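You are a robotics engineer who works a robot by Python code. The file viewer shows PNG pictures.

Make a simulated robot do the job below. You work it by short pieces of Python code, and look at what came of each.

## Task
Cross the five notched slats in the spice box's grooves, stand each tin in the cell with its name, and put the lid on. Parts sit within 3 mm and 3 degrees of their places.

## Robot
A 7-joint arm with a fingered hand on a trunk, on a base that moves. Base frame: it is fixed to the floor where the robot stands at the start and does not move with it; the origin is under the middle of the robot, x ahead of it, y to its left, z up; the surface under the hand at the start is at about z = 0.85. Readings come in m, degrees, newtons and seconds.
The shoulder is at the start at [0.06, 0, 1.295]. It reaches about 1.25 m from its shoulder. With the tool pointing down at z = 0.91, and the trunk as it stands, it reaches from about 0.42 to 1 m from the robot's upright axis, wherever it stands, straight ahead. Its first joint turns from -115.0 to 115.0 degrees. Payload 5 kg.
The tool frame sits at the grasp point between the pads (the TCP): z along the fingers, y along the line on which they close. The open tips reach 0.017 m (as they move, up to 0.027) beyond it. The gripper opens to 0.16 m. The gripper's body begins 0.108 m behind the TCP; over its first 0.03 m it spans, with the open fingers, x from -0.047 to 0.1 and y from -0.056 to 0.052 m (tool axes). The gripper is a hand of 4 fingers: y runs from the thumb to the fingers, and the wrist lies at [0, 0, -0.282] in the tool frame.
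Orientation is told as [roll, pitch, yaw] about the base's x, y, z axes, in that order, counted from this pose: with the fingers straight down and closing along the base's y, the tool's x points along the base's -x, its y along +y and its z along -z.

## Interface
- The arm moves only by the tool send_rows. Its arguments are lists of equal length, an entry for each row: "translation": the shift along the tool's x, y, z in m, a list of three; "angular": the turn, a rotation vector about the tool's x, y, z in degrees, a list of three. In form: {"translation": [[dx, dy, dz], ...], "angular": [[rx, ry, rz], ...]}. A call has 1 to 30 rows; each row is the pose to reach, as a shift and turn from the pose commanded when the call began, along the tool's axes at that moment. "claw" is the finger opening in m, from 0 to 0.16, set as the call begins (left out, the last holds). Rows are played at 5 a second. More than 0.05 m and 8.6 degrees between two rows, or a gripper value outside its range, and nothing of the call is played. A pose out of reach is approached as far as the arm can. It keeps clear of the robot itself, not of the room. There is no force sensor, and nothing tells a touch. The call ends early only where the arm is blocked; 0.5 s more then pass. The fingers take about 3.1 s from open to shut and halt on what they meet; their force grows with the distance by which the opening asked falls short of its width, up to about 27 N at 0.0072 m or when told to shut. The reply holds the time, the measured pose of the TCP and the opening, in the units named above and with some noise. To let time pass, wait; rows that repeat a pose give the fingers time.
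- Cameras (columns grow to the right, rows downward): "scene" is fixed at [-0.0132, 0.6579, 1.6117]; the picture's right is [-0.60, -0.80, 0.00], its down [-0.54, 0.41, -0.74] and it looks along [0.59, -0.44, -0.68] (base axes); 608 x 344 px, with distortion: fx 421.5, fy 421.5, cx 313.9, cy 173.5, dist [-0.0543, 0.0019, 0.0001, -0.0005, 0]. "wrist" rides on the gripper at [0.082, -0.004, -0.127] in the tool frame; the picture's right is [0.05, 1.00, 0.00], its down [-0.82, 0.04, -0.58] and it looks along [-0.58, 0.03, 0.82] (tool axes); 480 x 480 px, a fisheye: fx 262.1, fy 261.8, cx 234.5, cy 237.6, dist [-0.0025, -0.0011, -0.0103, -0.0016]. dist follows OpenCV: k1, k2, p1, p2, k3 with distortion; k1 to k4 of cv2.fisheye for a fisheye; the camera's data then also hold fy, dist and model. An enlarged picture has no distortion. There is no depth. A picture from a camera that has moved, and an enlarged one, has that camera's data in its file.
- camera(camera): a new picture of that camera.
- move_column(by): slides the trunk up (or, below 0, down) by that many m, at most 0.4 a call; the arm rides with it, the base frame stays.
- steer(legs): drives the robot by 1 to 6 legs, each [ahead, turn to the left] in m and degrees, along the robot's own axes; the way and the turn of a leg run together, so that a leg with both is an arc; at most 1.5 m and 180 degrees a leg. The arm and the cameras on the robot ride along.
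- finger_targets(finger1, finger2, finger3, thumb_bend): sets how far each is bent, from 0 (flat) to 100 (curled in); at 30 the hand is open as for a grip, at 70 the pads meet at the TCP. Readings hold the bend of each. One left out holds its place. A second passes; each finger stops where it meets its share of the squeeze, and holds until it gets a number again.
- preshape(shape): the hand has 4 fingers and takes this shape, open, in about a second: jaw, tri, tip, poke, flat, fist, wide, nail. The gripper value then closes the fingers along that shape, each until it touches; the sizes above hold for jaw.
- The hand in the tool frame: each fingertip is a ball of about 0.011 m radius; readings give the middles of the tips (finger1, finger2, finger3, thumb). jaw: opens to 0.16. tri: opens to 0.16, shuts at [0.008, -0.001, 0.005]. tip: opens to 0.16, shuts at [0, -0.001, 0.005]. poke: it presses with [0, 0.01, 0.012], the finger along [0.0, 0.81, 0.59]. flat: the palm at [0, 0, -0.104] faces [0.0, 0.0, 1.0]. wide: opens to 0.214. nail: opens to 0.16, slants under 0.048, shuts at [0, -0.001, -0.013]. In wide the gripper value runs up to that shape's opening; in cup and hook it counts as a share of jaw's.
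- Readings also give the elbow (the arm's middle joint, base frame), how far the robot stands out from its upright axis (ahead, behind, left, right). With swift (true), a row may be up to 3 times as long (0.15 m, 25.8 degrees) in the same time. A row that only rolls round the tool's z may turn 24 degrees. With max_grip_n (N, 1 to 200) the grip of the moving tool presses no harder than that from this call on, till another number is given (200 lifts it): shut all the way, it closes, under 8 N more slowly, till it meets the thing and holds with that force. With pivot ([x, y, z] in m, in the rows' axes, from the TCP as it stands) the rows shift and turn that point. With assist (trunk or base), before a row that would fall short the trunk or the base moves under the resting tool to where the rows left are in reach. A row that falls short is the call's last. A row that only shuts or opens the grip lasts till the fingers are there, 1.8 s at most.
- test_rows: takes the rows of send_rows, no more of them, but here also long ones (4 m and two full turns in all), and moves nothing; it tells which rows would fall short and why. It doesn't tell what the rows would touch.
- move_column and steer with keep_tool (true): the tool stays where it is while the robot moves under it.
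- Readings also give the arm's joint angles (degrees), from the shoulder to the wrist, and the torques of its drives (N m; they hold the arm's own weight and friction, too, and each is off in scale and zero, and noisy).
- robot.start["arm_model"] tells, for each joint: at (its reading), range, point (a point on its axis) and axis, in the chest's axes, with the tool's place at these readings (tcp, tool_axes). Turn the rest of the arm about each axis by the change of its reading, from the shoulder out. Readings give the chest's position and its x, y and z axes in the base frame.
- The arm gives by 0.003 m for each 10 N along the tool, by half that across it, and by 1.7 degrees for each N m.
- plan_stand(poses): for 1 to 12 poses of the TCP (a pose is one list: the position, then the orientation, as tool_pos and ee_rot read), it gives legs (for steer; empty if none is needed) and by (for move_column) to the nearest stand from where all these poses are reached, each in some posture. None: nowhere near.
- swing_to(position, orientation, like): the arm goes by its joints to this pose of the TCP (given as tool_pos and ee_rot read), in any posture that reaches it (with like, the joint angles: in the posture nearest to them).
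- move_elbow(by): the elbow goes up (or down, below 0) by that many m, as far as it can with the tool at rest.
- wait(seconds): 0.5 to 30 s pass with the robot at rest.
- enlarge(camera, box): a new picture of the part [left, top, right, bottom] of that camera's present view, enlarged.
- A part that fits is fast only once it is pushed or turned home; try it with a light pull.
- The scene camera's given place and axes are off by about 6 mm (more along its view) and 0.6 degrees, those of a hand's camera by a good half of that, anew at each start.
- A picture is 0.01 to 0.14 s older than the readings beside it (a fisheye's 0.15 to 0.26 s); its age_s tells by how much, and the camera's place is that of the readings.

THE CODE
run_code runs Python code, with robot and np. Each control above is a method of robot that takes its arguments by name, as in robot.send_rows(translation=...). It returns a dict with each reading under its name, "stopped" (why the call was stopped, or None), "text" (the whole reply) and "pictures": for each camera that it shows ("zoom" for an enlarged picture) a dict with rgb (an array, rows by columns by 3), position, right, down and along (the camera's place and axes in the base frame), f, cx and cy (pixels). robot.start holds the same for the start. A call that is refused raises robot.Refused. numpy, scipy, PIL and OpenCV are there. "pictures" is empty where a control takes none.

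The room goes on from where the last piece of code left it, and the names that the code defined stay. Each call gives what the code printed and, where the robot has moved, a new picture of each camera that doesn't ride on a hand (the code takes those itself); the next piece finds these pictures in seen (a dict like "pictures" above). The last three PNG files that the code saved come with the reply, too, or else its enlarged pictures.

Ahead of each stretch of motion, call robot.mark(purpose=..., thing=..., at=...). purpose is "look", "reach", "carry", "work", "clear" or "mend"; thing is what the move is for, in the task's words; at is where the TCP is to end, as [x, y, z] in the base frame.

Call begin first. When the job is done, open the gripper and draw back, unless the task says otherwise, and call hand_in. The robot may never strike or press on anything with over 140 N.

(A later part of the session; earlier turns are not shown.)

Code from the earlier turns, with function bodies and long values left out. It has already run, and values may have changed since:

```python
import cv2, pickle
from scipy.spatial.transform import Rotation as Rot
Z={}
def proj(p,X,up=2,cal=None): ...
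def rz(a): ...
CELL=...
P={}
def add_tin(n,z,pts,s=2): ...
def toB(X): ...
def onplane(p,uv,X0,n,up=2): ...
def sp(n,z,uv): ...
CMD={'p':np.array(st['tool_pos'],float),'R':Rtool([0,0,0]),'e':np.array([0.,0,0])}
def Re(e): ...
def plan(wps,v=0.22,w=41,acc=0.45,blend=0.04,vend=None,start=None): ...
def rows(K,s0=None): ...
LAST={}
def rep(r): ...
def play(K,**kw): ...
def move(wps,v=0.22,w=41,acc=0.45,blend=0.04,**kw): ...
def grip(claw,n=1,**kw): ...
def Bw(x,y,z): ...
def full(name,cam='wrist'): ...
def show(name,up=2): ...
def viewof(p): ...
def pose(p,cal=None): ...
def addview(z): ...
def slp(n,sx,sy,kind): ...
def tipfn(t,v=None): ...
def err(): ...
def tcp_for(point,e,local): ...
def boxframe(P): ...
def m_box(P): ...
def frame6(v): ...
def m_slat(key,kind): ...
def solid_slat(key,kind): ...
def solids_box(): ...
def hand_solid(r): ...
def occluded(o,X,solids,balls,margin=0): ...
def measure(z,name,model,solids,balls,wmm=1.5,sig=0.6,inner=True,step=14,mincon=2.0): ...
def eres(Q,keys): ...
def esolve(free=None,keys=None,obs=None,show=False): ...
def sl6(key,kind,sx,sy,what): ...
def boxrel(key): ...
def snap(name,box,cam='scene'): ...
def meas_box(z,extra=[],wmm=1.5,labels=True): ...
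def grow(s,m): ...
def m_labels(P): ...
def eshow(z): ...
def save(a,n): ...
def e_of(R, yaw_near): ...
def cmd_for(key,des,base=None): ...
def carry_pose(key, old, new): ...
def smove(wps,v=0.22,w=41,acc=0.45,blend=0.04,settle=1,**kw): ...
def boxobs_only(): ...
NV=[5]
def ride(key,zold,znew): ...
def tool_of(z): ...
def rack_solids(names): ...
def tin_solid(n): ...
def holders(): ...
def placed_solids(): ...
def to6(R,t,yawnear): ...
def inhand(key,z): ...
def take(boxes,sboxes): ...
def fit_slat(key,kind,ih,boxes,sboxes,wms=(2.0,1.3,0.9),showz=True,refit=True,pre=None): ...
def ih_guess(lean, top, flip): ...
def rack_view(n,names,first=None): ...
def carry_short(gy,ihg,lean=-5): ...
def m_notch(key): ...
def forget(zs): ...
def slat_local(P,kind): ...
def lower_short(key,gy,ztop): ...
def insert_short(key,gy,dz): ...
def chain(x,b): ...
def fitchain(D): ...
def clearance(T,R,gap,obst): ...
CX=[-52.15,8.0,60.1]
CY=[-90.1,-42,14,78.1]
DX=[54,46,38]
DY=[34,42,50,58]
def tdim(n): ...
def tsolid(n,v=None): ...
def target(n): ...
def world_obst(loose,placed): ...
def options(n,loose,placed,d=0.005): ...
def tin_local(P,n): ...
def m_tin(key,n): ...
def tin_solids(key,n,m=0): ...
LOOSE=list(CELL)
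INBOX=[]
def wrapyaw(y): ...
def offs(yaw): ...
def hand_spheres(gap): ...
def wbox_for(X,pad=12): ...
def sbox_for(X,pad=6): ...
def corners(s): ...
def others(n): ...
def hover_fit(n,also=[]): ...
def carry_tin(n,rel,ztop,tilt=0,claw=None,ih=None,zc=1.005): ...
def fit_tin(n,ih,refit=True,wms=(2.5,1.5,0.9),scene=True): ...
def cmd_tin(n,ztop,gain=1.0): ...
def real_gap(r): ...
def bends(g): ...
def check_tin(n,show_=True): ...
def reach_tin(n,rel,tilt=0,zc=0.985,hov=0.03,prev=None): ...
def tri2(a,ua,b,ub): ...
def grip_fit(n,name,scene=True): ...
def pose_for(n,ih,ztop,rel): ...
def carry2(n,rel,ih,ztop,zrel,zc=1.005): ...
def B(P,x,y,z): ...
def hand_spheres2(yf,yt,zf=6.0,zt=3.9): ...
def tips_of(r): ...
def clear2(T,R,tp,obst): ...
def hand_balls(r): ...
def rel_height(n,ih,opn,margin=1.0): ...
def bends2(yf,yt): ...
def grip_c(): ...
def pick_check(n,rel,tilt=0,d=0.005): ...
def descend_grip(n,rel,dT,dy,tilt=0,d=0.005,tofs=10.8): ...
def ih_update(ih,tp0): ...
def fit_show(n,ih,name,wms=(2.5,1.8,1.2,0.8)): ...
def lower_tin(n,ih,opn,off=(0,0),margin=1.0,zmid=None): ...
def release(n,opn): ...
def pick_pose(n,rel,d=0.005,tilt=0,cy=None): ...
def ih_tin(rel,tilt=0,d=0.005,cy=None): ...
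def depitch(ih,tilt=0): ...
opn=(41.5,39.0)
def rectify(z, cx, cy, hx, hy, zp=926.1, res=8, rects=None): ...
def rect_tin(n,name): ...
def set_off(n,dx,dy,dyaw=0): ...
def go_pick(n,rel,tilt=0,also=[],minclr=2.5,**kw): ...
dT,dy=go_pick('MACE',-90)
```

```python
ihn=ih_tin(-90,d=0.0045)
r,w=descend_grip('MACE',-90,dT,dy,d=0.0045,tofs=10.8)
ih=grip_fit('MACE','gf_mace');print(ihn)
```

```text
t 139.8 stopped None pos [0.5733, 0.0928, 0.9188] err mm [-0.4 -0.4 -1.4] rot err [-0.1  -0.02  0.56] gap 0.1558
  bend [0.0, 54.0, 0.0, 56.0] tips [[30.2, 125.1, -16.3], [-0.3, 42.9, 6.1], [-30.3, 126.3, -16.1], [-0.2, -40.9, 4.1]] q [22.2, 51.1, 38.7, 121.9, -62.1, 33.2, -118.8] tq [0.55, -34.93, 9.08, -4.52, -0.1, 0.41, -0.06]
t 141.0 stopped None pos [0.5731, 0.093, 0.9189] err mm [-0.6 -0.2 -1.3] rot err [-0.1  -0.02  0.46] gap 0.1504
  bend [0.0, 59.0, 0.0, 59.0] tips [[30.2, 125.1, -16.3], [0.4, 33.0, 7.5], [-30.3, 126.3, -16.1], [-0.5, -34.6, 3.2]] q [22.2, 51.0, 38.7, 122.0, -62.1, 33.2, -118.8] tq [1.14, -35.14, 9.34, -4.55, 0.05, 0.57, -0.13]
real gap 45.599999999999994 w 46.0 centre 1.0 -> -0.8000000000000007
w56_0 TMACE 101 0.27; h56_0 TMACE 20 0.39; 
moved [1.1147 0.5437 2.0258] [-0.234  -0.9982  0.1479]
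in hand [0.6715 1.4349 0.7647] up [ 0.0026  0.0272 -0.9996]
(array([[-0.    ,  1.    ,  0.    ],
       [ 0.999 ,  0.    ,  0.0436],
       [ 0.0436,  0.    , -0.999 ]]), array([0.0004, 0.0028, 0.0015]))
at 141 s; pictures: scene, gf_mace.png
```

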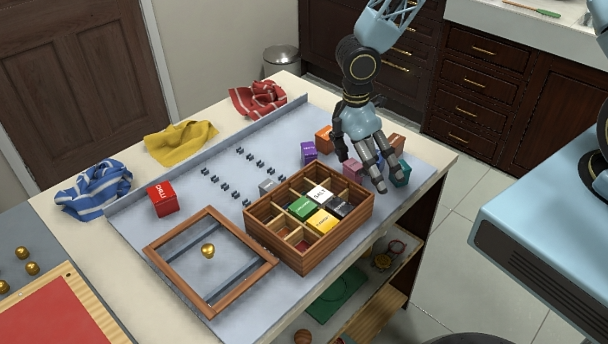

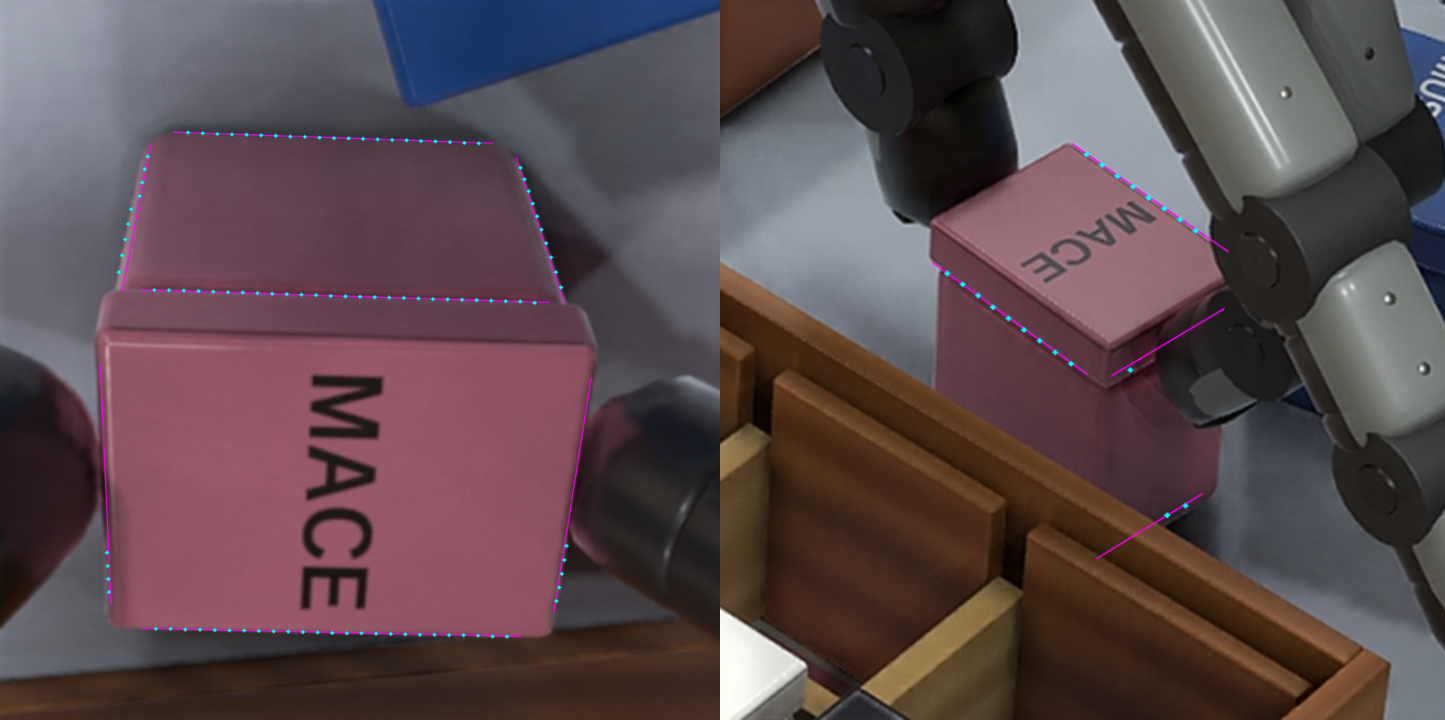

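```python
tp0=tips_of(LAST)
r=robot.finger_targets(finger2=65,thumb_bend=61.0);rep(r);print(real_gap(r)*1000,grip_c()*1000)
ih=grip_fit('MACE','gf_mace2')
```

```text
t 142.0 stopped None pos [0.573, 0.0942, 0.9205] err mm [-0.7  1.   0.3] rot err [-0.1  -0.02  0.46] gap 0.1461
  bend [0.0, 57.0, 0.0, 62.0] tips [[30.2, 125.1, -16.3], [-0.5, 34.3, 8.0], [-30.3, 126.3, -16.1], [-0.2, -30.3, 5.6]] q [22.2, 51.0, 38.7, 122.0, -62.1, 33.2, -118.8] tq [0.09, -33.79, 8.36, -3.68, -0.04, 0.57, -0.12]
42.599999999999994 1.9999999999999982
w57_0 TMACE 95 0.28; h57_0 TMACE 18 0.29; 
moved [-0.8563 -0.1624 -0.285 ] [-0.067   1.0201 -0.0564]
in hand [0.7868 2.8461 1.6001] up [ 0.0039  0.0437 -0.999 ]
at 142 s; pictures: scene, gf_mace2.png
```

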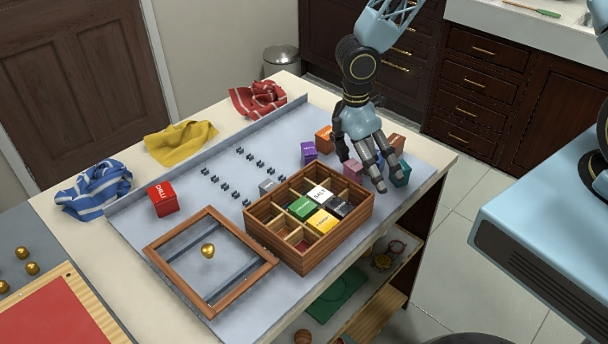

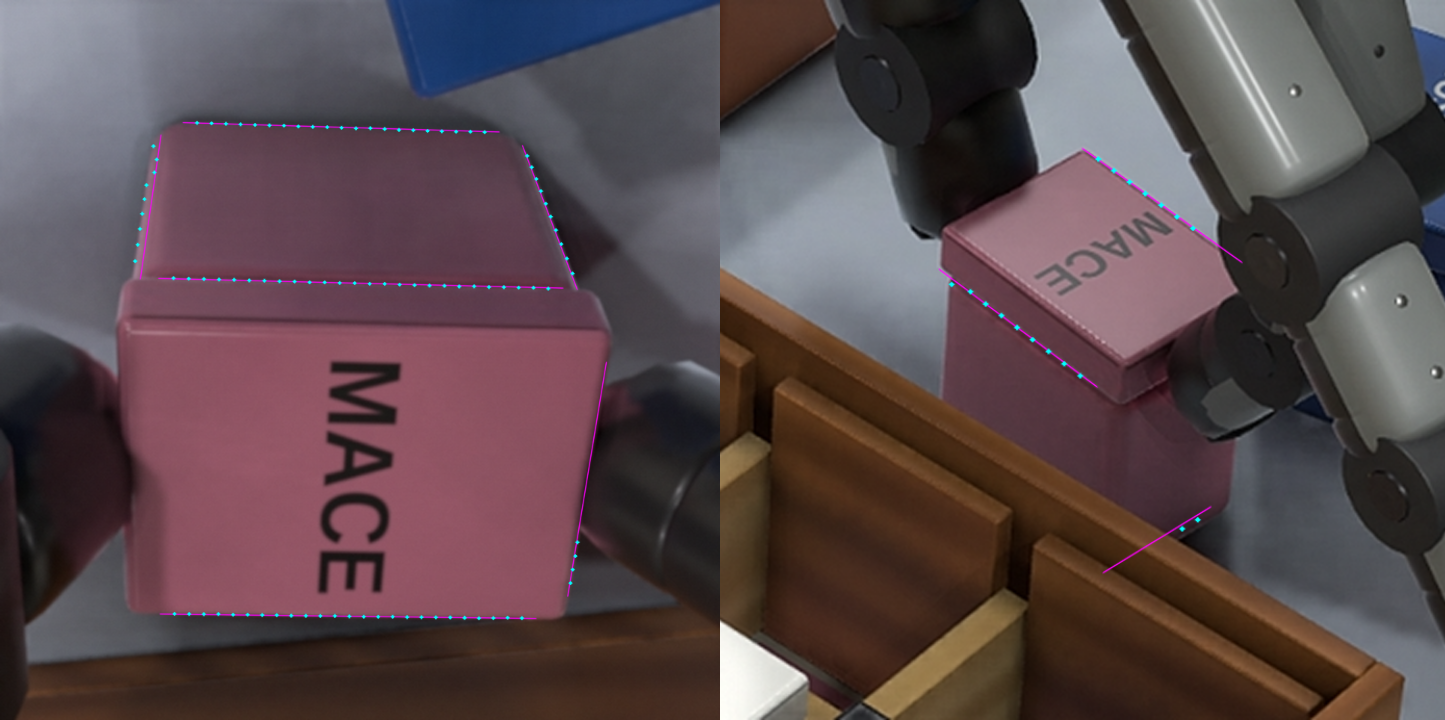

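```python
ih=depitch(ih);tp0=tips_of(LAST)
LOOSE.remove('MACE')
K=carry2('MACE',-90,ih,0.988,0.932,zc=1.01);print(np.round(K,3));tr=robot.test_rows(**rows(K[:30]))['text'];print(tr)
assert tr.startswith('every row')
r=play(K);print(real_gap(r))
ih=fit_show('MACE',ih_update(ih,tp0),'ft_mace')
```

```text
rows 28 hover [0.5387 0.1814 0.9901] [ -2.5036  -0.     -80.1214]
[[  0.574   0.093   0.928  -2.5     0.     92.96 ]
 [  0.574   0.093   0.95   -2.5     0.     92.96 ]
 [  0.574   0.093   0.987  -2.5     0.     92.96 ]
 [  0.572   0.097   1.003  -2.5    -0.     85.819]
 [  0.571   0.101   1.006  -2.5    -0.     77.425]
 [  0.569   0.105   1.008  -2.5    -0.     69.031]
 [  0.567   0.11    1.009  -2.501  -0.     60.637]
 [  0.565   0.114   1.01   -2.501  -0.     52.243]
 [  0.564   0.118   1.01   -2.501  -0.     43.849]
 [  0.562   0.123   1.01   -2.501  -0.     35.455]
 [  0.56    0.127   1.01   -2.501  -0.     27.061]
 [  0.559   0.131   1.01   -2.502  -0.     18.667]
 [  0.557   0.135   1.01   -2.502  -0.     10.272]
 [  0.555   0.14    1.01   -2.502  -0.      1.878]
 [  0.554   0.144   1.01   -2.502  -0.     -6.516]
 [  0.552   0.148   1.01   -2.502  -0.    -14.91 ]
 [  0.55    0.152   1.01   -2.502  -0.    -23.304]
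 [  0.548   0.157   1.01   -2.503  -0.    -31.698]
 [  0.547   0.161   1.01   -2.503  -0.    -40.092]
 [  0.545   0.165   1.01   -2.503  -0.    -48.486]
 [  0.543   0.17    1.009  -2.503  -0.    -56.88 ]
 [  0.542   0.174   1.008  -2.503  -0.    -65.127]
 [  0.54    0.177   1.005  -2.503  -0.    -71.845]
 [  0.539   0.18    1.001  -2.504  -0.    -76.694]
 [  0.539   0.181   0.996  -2.504  -0.    -79.676]
 [  0.539   0.181   0.99   -2.504  -0.    -80.121]
 [  0.539   0.181   0.99   -2.504  -0.    -80.121]
 [  0.539   0.181   0.99   -2.504  -0.    -80.121]]
every row is in reach
fingertips at the last pose, as now bent (base frame): [[0.657, 0.233, 1.011], [0.573, 0.188, 0.983], [0.667, 0.174, 1.011], [0.509, 0.177, 0.983]]
t 147.6 stopped None pos [0.5374, 0.1832, 0.99] err mm [-1.3  1.8 -0.1] rot err [ 0.1  -0.1   0.07] gap 0.1452
  bend [0.0, 57.0, 0.0, 62.0] tips [[30.2, 125.1, -16.3], [0.2, 36.3, 8.3], [-30.3, 126.3, -16.1], [-0.2, -30.3, 5.6]] q [-19.4, 32.7, 1.9, 127.7, -5.4, 17.3, 16.3] tq [0.74, -32.53, 2.02, -6.85, -0.29, 0.08, 0.09]
0.044599999999999994
in-hand shift 1.0 0.15000000000000036 0.6522395934505886
view [ 0.1589  0.2263 -1.5505  0.3604 -0.4936 -1.8434] tool-cmd [ 0.7734  1.0557 -0.4696] [-0.1304  0.1097 -0.1048]
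w58_1 box 105 0.41; w58_2 box 91 0.26; w58_3 box 107 0.29; w58_4 box 15 0.34; h58_0 box 84 0.21; w58_0 TMACE 100 0.54; h58_0 TMACE 44 0.41; 
 MACE top off [ 1.4593  1.988  63.2969] bottom off [ 0.3058  1.0056 63.3178] angles [-1.022   1.2032  0.0763]
in hand [1.9116 4.4194 0.3874] up [ 0.0161  0.0622 -0.9979]
at 148 s; pictures: scene, ft_mace.png
```

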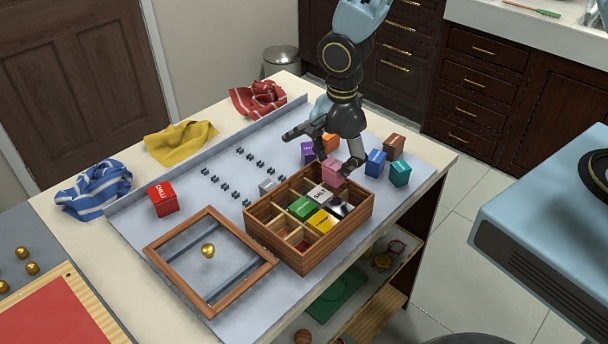

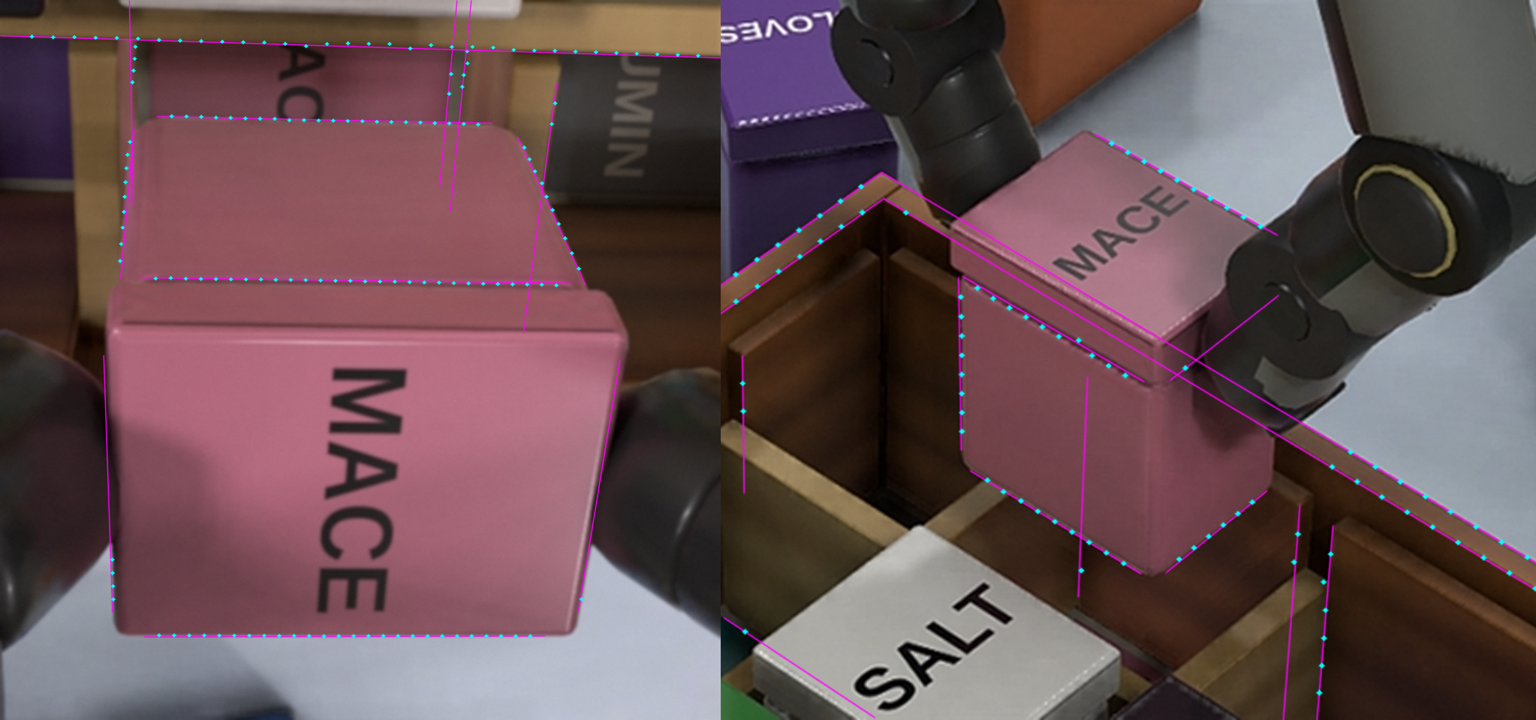

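```python
opn=(42,38.5)
r=lower_tin('MACE',ih,opn,off=(0,0),zmid=0.985)
ih=fit_show('MACE',ih,'ft_mace2',wms=(1.8,1.2,0.8))
```

```text
release top z 935.2 drop 9.1 (1.4, 'PL2', 'th')
shift [-1.0964 -2.2228 -4.5599] [-1.1944  1.0327 -0.0989]
t 149.3 stopped None pos [0.5371, 0.1808, 0.9351] err mm [-0.5  1.6 -0.6] rot err [-0.01  0.04  0.42] gap 0.1452
  bend [0.0, 57.0, 0.0, 62.0] tips [[30.2, 125.1, -16.3], [0.2, 36.3, 8.3], [-30.3, 126.3, -16.1], [-0.2, -30.3, 5.6]] q [-18.9, 39.0, 1.9, 128.2, -5.1, 9.1, 15.9] tq [0.22, -34.6, 1.38, -4.75, 0.01, 0.09, -0.12]
view [-0.6952  0.457   1.5806 -2.0039  2.9938 -0.5743] tool-cmd [0.3947 2.3632 1.2916] [-0.1475  0.1229 -0.4718]
w59_0 box 32 0.23; w59_1 box 160 0.31; w59_2 box 110 0.25; w59_3 box 27 0.17; w59_4 box 32 0.58; h59_0 box 114 0.23; w59_0 TMACE 66 0.85; h59_0 TMACE 19 0.6; 
 MACE top off [-0.5238  1.6006 10.8773] bottom off [ 0.4235  0.2613 10.9017] angles [-1.4113 -0.9641  0.9302]
in hand [2.1879 4.033  0.3139] up [ 0.0399  0.0443 -0.9982]
at 149 s; pictures: scene, ft_mace2.png
```

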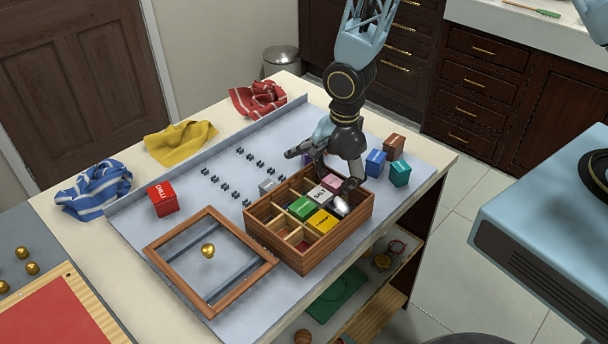

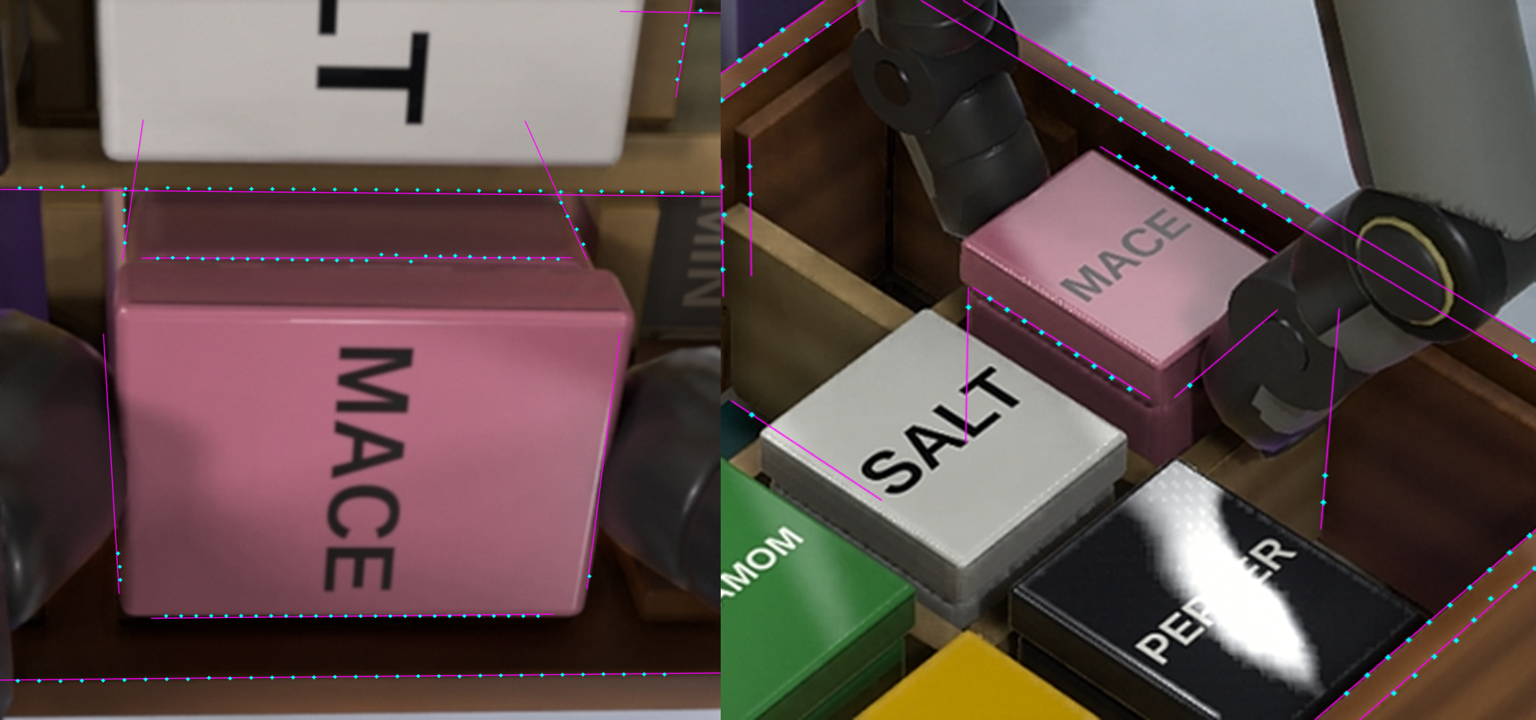

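```python
def release(n,opn):
    robot.mark(purpose='clear',thing=n.lower()+' tin',at=[float(CMD['p'][0]),float(CMD['p'][1]),0.985])
    r=robot.finger_targets(**bends2(*opn));rep(r);print(real_gap(r))
    check_tin(n,False);rect_tin(n,'rc_'+n.lower())
release('MACE',opn)
```

```text
t 150.4 stopped None pos [0.5374, 0.181, 0.9352] err mm [-0.2  1.8 -0.5] rot err [-0.01  0.04  0.42] gap 0.1562
  bend [0.0, 54.0, 0.0, 56.0] tips [[30.2, 125.1, -16.3], [-0.2, 43.2, 7.3], [-30.3, 126.3, -16.1], [0.7, -41.6, 4.9]] q [-18.9, 38.9, 1.9, 128.3, -5.1, 9.0, 15.9] tq [1.07, -34.09, 1.17, -4.75, -0.17, 0.24, -0.02]
0.0628
tool-cmd [ 0.4236  1.8504 -0.3803] tcp z 0.9353340704185018
w60_0 TMACE 79 1.12; h60_0 TMACE 36 0.43; 
 MACE OFF [0.838  0.428  0.2127] angles [-0.177   0.0298 -1.3498]
at 150 s; pictures: scene, rc_mace.png
```

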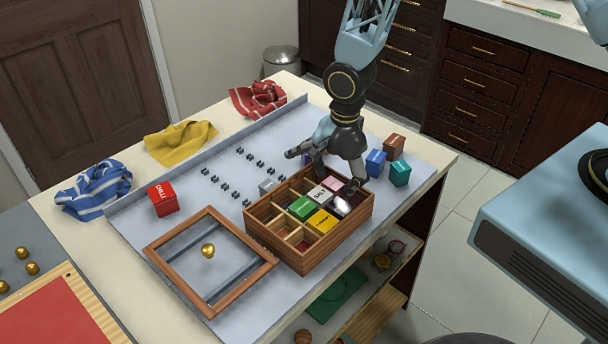

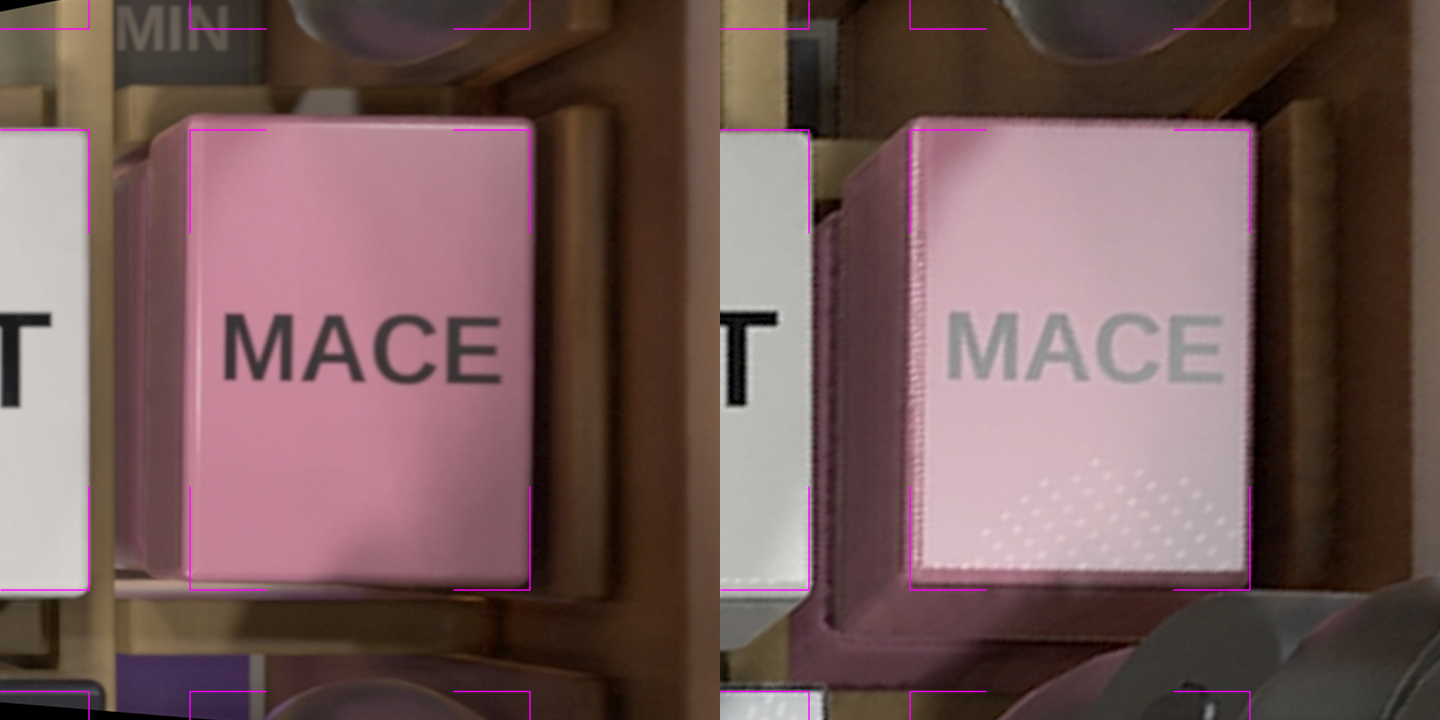

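```python
set_off('MACE',1.0,0,-0.7);set_off('SALT',-0.3,0)
dT,dy=go_pick('CURRY',-90,also=['CLOVES'])
```

```text
CURRY [0.7131 0.0632 0.9193] [ -2.5      0.     -79.5542] [(54.9, 'CLOVES', 'f2'), (67.6, 'MUSTARD', 'th'), (90.9, 'CINNAMON', 'th')]
rows 12
t 153.1 stopped None pos [0.7122, 0.0624, 0.9485] err mm [ 0.1 -0.5 -1.4] rot err [-0.   -0.01  0.25] gap 0.1562
  bend [0.0, 54.0, 0.0, 56.0] tips [[30.2, 125.1, -16.3], [-0.2, 43.2, 7.3], [-30.3, 126.3, -16.1], [0.7, -41.6, 4.9]] q [-1.7, 45.4, 4.9, 106.3, -7.5, 26.1, 1.4] tq [1.15, -42.2, 2.41, -9.24, -0.21, 0.22, -0.03]
CURRY moved [ 0.874  -2.1268  0.0159] 0.18016122265929976 res 0.5283915590874481
CLOVES moved [1.0945 0.5072 0.0019] -0.275990746985484 res 0.8101519445093359
tool-cmd [ 0.6201 -0.7105 -0.0405] [-0.094   0.0129 -0.1624]
CURRY [0.7139 0.061  0.9193] [ -2.5     0.    -79.374] w 0.046 gap 0.0628 [(56.6, 'CLOVES', 'f2'), (67.5, 'MUSTARD', 'th'), (89.7, 'CINNAMON', 'th')]
at 153 s; pictures: scene, hv_curry.png
```

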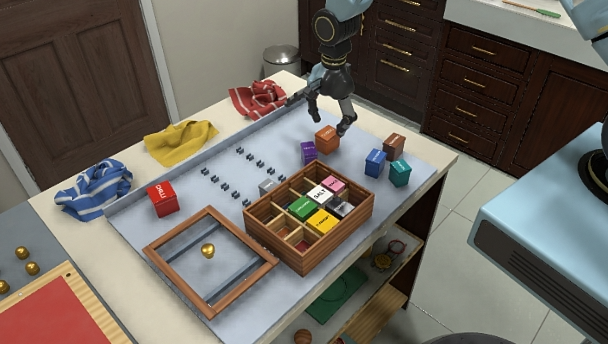

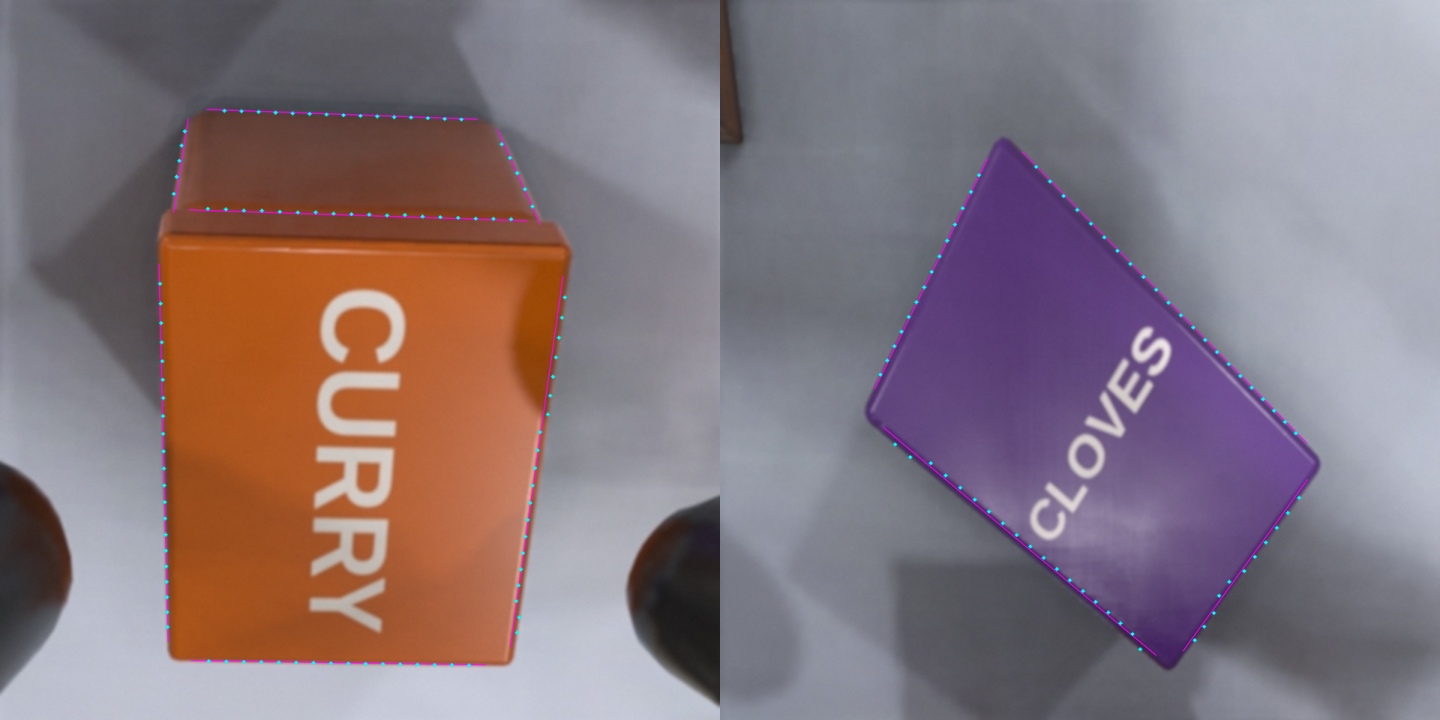

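```python
ihn=ih_tin(-90,d=0.0045)
r,w=descend_grip('CURRY',-90,dT,dy,d=0.0045,tofs=9.6)
ih=grip_fit('CURRY','gf_curry');print(ihn)
```

```text
t 154.3 stopped None pos [0.7125, 0.0619, 0.9203] err mm [-0.8  0.2  0.2] rot err [ 0.2   0.   -0.11] gap 0.1562
  bend [0.0, 54.0, 0.0, 56.0] tips [[30.2, 125.1, -16.3], [-0.2, 43.2, 7.3], [-30.3, 126.3, -16.1], [0.7, -41.6, 4.9]] q [-1.8, 48.3, 4.6, 105.4, -7.8, 24.2, 1.1] tq [0.58, -41.47, 2.35, -8.75, -0.31, 0.15, 0.05]
t 155.5 stopped None pos [0.7127, 0.0618, 0.9203] err mm [-0.6  0.1  0.2] rot err [ 0.    0.   -0.01] gap 0.1495
  bend [0.0, 58.0, 0.0, 60.0] tips [[30.2, 125.1, -16.3], [-0.3, 33.1, 7.4], [-30.3, 126.3, -16.1], [0.8, -33.7, 3.9]] q [-1.8, 48.3, 4.6, 105.5, -7.9, 24.1, 1.1] tq [0.77, -40.78, 1.71, -8.17, -0.06, 0.19, 0.11]
real gap 44.8 w 46.0 centre 0.8000000000000007 -> -0.30000000000000426
w62_0 TCURRY 92 0.2; h62_0 TCURRY 43 0.65; 
moved [-0.433  -0.1227 -0.0562] [-0.348   0.1086 -0.0322]
in hand [-0.5012  1.8831  1.9667] up [ 0.0043  0.0432 -0.9991]
(array([[-0.    ,  1.    ,  0.    ],
       [ 0.999 ,  0.    ,  0.0436],
       [ 0.0436,  0.    , -0.999 ]]), array([0.0004, 0.0026, 0.0015]))
at 155 s; pictures: scene, gf_curry.png
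```

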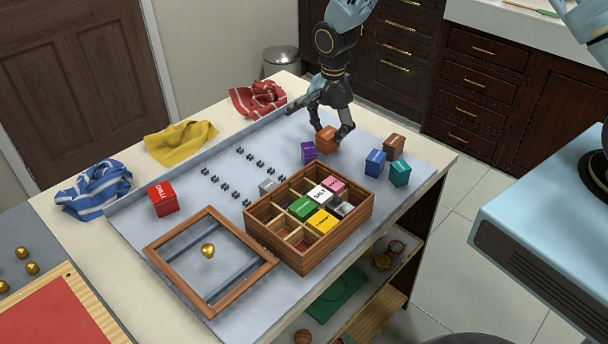

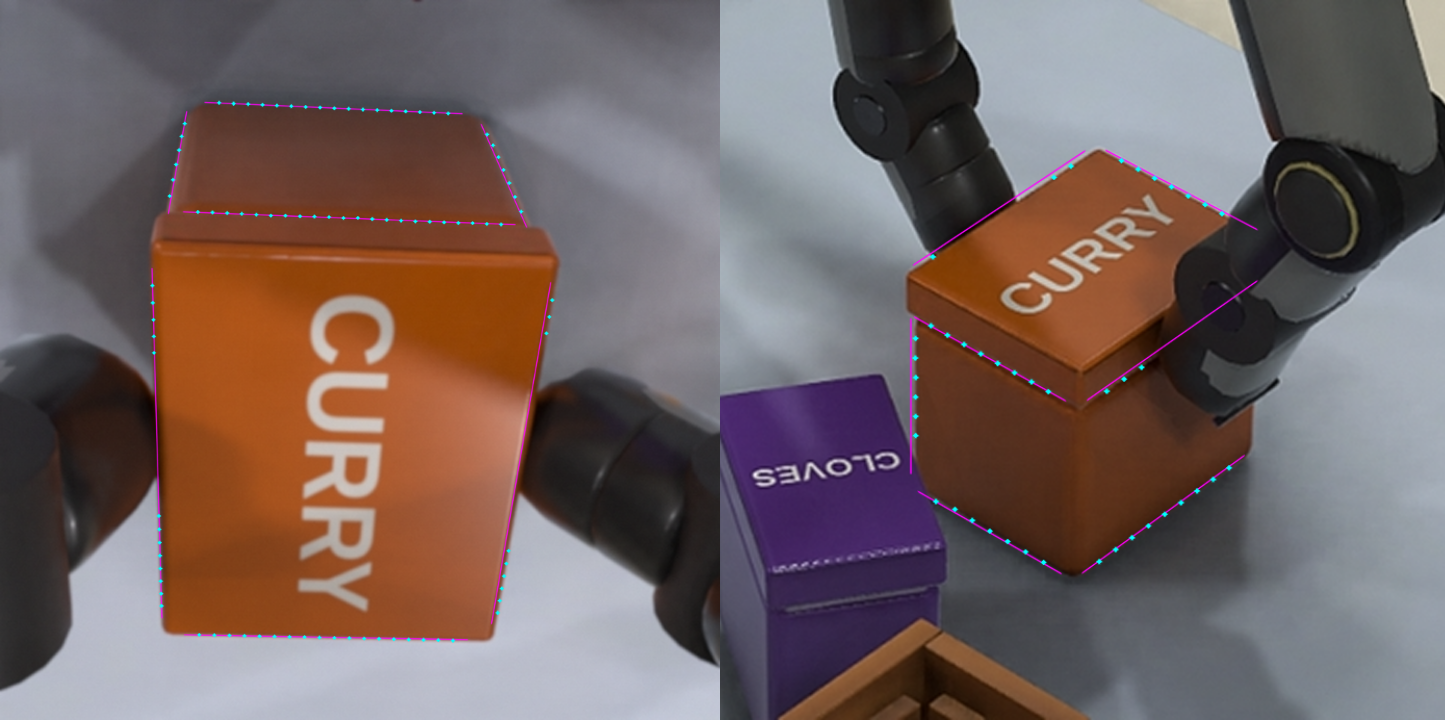

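```python
tp0=tips_of(LAST)
r=robot.finger_targets(finger2=65,thumb_bend=61.2);rep(r);print(real_gap(r)*1000,grip_c()*1000)
ih=grip_fit('CURRY','gf_curry2')
```

```text
t 156.4 stopped None pos [0.7129, 0.0624, 0.92] err mm [-0.4  0.7 -0.1] rot err [ 0.3   0.   -0.01] gap 0.1474
  bend [0.0, 58.0, 0.0, 62.0] tips [[30.2, 125.1, -16.3], [-0.7, 34.9, 7.8], [-30.3, 126.3, -16.1], [0.1, -31.8, 5.5]] q [-1.8, 48.3, 4.6, 105.5, -7.8, 24.2, 1.1] tq [0.63, -41.83, 2.75, -9.73, -0.18, -0.2, -0.1]
44.70000000000001 1.549999999999999
w63_0 TCURRY 94 0.48; h63_0 TCURRY 43 1.09; 
moved [-0.9403  1.193   1.2995] [-0.1212  1.206   0.0618]
in hand [-0.2334  2.4406  1.7695] up [ 0.0051  0.0619 -0.9981]
at 156 s; pictures: scene, gf_curry2.png
```

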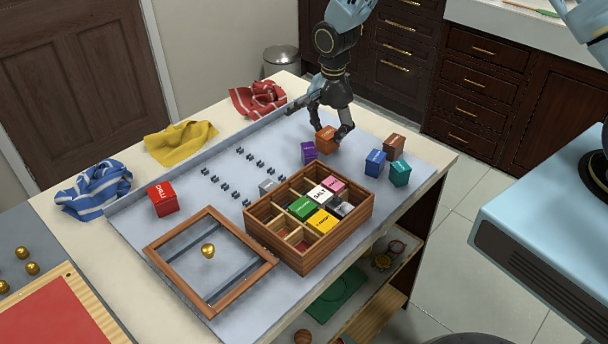

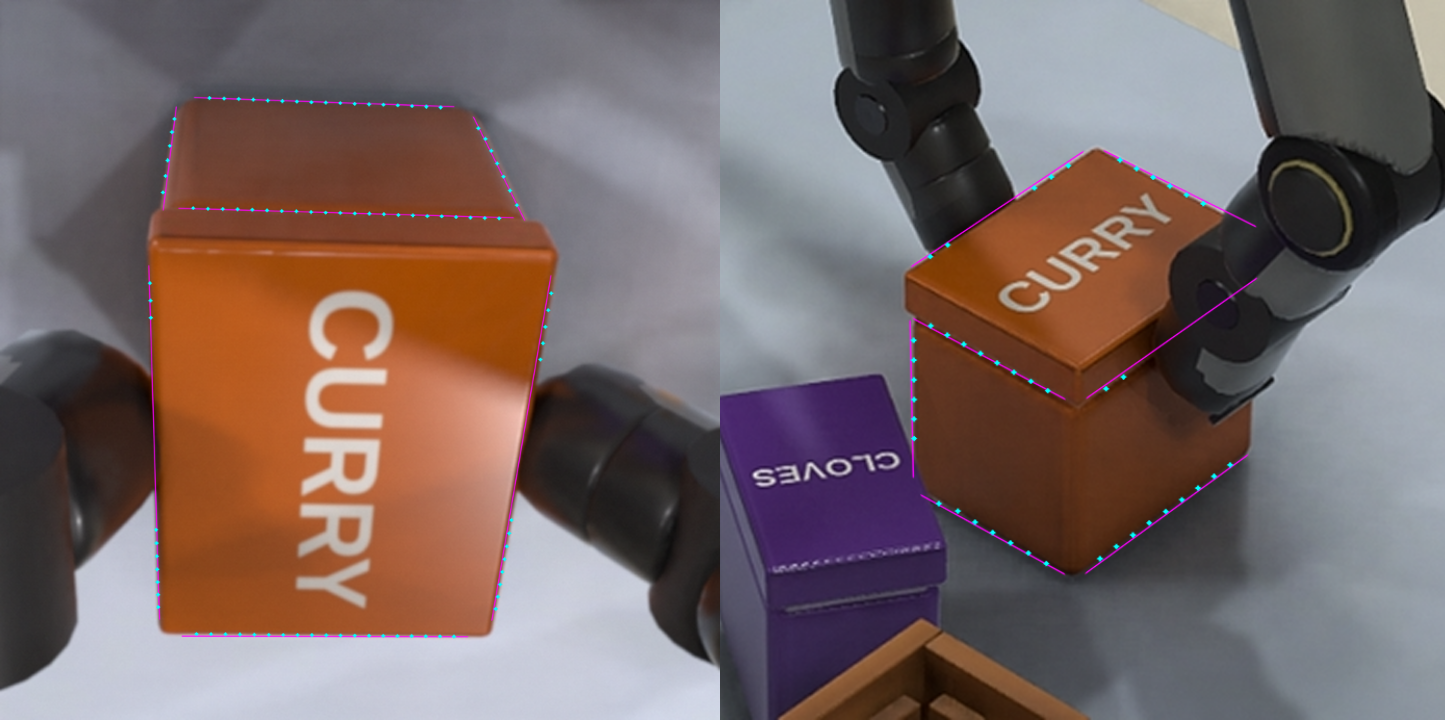

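```python
ih=depitch(ih);ih=(ih[0],ih[1]+[0,0.0008,0]);tp0=tips_of(LAST)
def go_carry(n,rel,ih,ztop=0.988,zrel=0.935,zc=1.01):
    tp0=tips_of(LAST)
    if n in LOOSE: LOOSE.remove(n)
    K=carry2(n,rel,ih,ztop,zrel,zc=zc);tr=robot.test_rows(**rows(K[:30]))['text']
    assert tr.startswith('every row'),tr
    r=play(K);print(real_gap(r))
    return fit_show(n,ih_update(ih,tp0),'ft_'+n.lower())
ih=go_carry('CURRY',-90,ih)
```

```text
rows 16 hover [0.508  0.3478 0.9902] [ -3.5478  -0.     -79.6819]
t 159.7 stopped None pos [0.509, 0.3496, 0.9904] err mm [1.  1.8 0.2] rot err [0.35 0.1  0.02] gap 0.1468
  bend [0.0, 57.0, 0.0, 62.0] tips [[30.2, 125.1, -16.3], [-0.7, 34.9, 7.8], [-30.3, 126.3, -16.1], [-0.6, -31.6, 5.3]] q [-38.2, 35.8, 0.4, 120.2, -4.7, 21.2, 32.6] tq [0.96, -36.85, 2.03, -7.65, -0.06, 0.1, 0.06]
0.044500000000000005
in-hand shift 0.09999999999999964 -0.10000000000000053 0.2238654018289503
view [ 0.2697  0.5054 -0.4384  1.7161  0.1626  0.1899] tool-cmd [ 0.9971  2.3056 -0.8365] [-0.0152  0.3617 -0.0485]
w64_0 box 64 0.48; w64_1 box 40 0.43; w64_2 box 21 0.3; w64_3 box 71 0.33; w64_4 box 94 0.43; h64_0 box 84 0.36; w64_0 TCURRY 97 0.71; h64_0 TCURRY 44 0.88; 
 CURRY top off [ 0.2142  2.8394 62.2152] bottom off [ 0.7979  4.0081 62.2307] angles [ 1.2175 -0.6083  0.0134]
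in hand [0.5408 3.1248 1.1901] up [-0.0204  0.045  -0.9988]
at 160 s; pictures: scene, ft_curry.png
```

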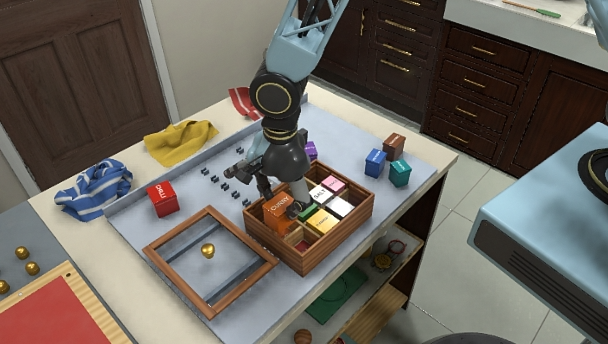

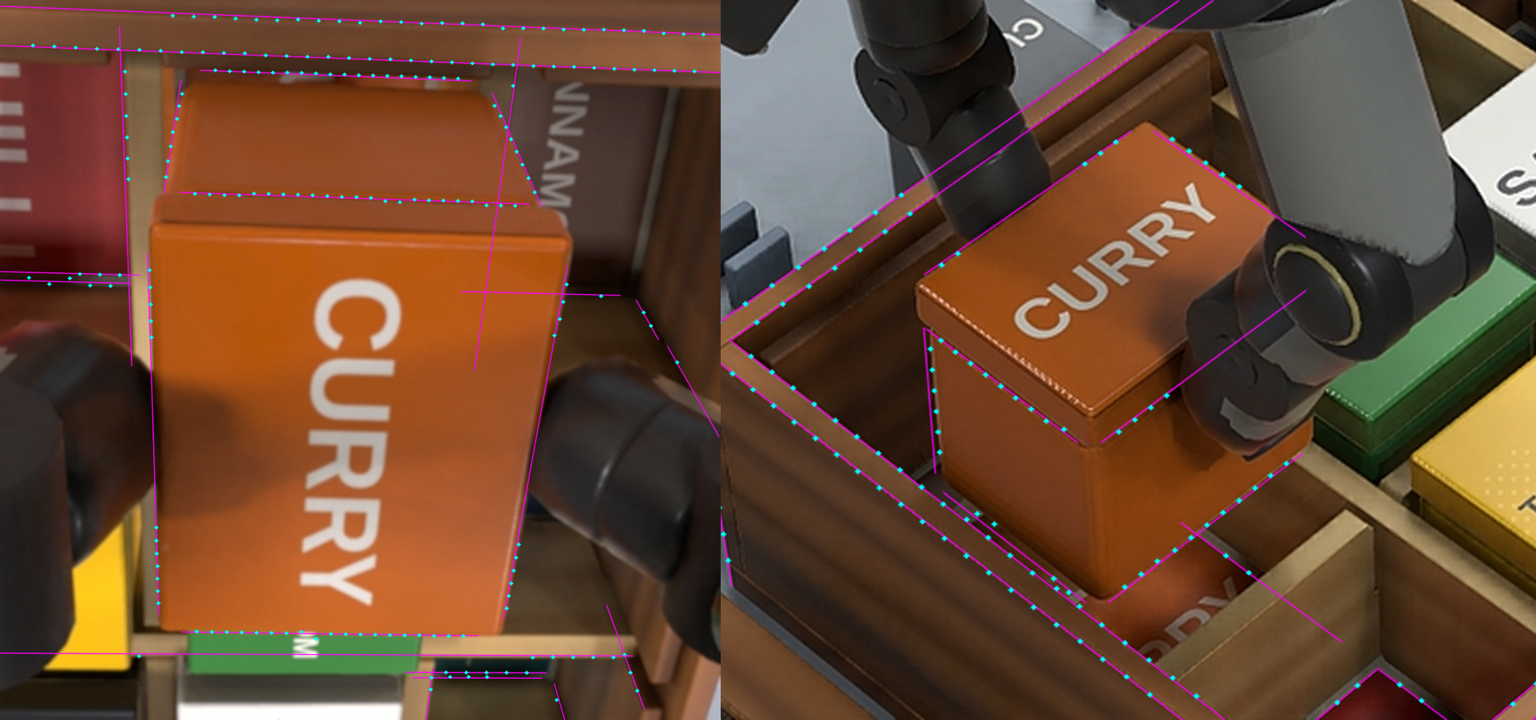

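```python
ih2=depitch(ih);ih2=(Rot.from_rotvec([0,-0.8,0],degrees=True).as_matrix()@ih2[0],ih2[1]);print(ih2[0][:,2])
ih=fit_show('CURRY',ih2,'ft_curry1',wms=(1.0,0.8,0.7))
```

```text
[ 0.0139  0.045  -0.9989]
view [ 0.3103  0.4247 -0.4128  2.0581  0.4887  0.3627] tool-cmd [ 1.0101  2.273  -0.847 ] [ 0.0043  0.3804 -0.0385]
w65_0 box 58 0.27; w65_1 box 40 0.46; w65_2 box 21 0.28; w65_3 box 71 0.33; w65_4 box 94 0.47; h65_0 box 84 0.38; w65_0 TCURRY 95 0.44; h65_0 TCURRY 48 0.75; 
 CURRY top off [ 0.328   2.6944 61.794 ] bottom off [ 1.369   2.3628 61.8048] angles [-0.3432 -1.0853 -0.1246]
in hand [0.4288 3.2091 1.6053] up [ 0.0073  0.0365 -0.9993]
at 160 s; pictures: ft_curry1.png
```

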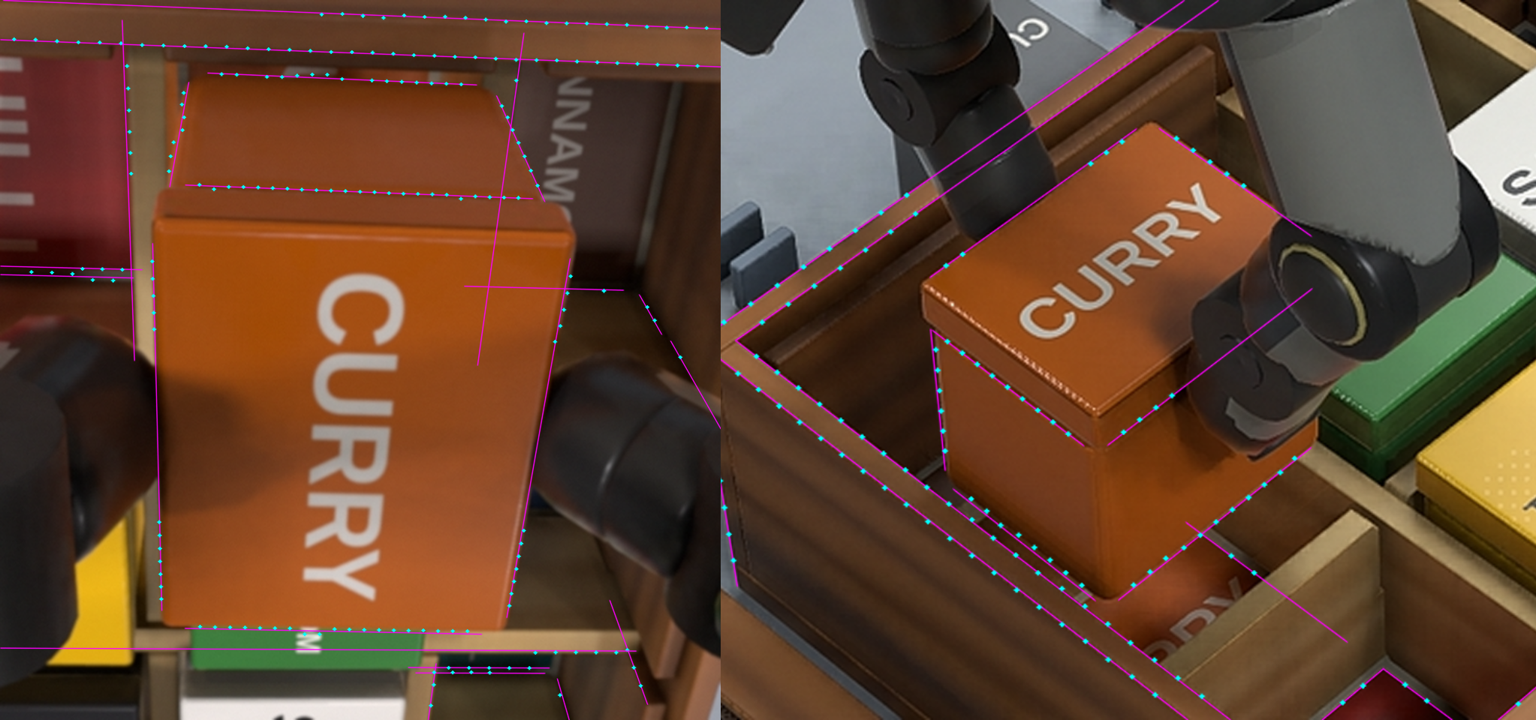

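```python
def pick_opts(n,tp,rels,d=0.0045,tilts=(0,),loose=None):
    for rel in rels:
        for tilt in tilts:
            des,e,w=pick_pose(n,rel,d,tilt,cy=(tp[0]-tp[1])/2000)
            print(n,rel,tilt,np.round(e,1),clear2(des,Re(e),(tp[0],tp[1],7.0,4.0),world_obst([m for m in (loose or LOOSE) if m!=n],INBOX)))
for tp in [(41,42),(40,41)]:
    print(tp);pick_opts('MUSTARD',tp,[0,-180])
print(P['TMUSTARD'],P['TCINNAMON'],P['TFENNEL'])
```

```text
(41, 42)
MUSTARD 0 0 [  -2.5    0.  -156.5] [(4.8, 'CINNAMON', 'f2'), (40.9, 'FENNEL', 'th'), (54.2, 'box', 'th')]
MUSTARD -180 0 [-2.5  0.  23.5] [(-5.4, 'box', 'f3'), (-0.9, 'CINNAMON', 'th'), (3.5, 'box', 'f3')]
(40, 41)
MUSTARD 0 0 [  -2.5    0.  -156.5] [(5.6, 'CINNAMON', 'f2'), (40.3, 'FENNEL', 'th'), (54.5, 'box', 'th')]
MUSTARD -180 0 [-2.5  0.  23.5] [(-5.4, 'box', 'f3'), (-0.1, 'CINNAMON', 'th'), (3.5, 'box', 'f3')]
[0.5625 0.0245 0.9184 0.     0.     3.5511] [ 0.5823 -0.0612  0.9184  0.      0.      3.4003] [0.4967 0.0015 0.9184 0.     0.     4.4907]
at 160 s; pictures: none, as the robot has not moved
```

```python
opn=(40.5,40.5)
r=lower_tin('CURRY',ih,opn,off=(-0.3,0.3),zmid=0.984)
ih=fit_show('CURRY',ih,'ft_curry2',wms=(1.4,1.0,0.8))
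```

```text
release top z 932.2 drop 6.1 (1.3, 'PL2', 'th')
shift [-0.1379 -2.4829 -3.8206] [1.0843 0.3463 0.1139]
t 161.4 stopped None pos [0.5091, 0.3476, 0.9336] err mm [ 1.2  2.3 -0.9] rot err [ 0.16 -0.06  0.24] gap 0.1468
  bend [0.0, 57.0, 0.0, 62.0] tips [[30.2, 125.1, -16.3], [-0.7, 34.9, 7.8], [-30.3, 126.3, -16.1], [-0.6, -31.6, 5.3]] q [-37.4, 42.0, 0.7, 119.1, -4.5, 16.8, 31.9] tq [0.11, -37.11, 1.93, -6.7, -0.13, 0.25, -0.01]
view [-0.5035 -0.3    -0.3737  0.1933  0.0449 -0.0166] tool-cmd [1.6135 1.6082 0.434 ] [-0.151   0.1666 -0.1658]
w66_0 box 67 0.7; w66_1 box 46 0.34; w66_2 box 26 0.29; w66_3 box 74 0.31; w66_4 box 86 0.34; h66_0 box 109 0.35; w66_0 TCURRY 65 0.37; h66_0 TCURRY 12 0.5; 
 CURRY top off [-0.0251 -0.0116  6.6862] bottom off [-1.101  -1.6896  6.7223] angles [-1.7608  1.1014 -0.6419]
in hand [0.8964 2.9542 2.3153] up [ 0.0345  0.0592 -0.9977]
at 161 s; pictures: scene, ft_curry2.png
```

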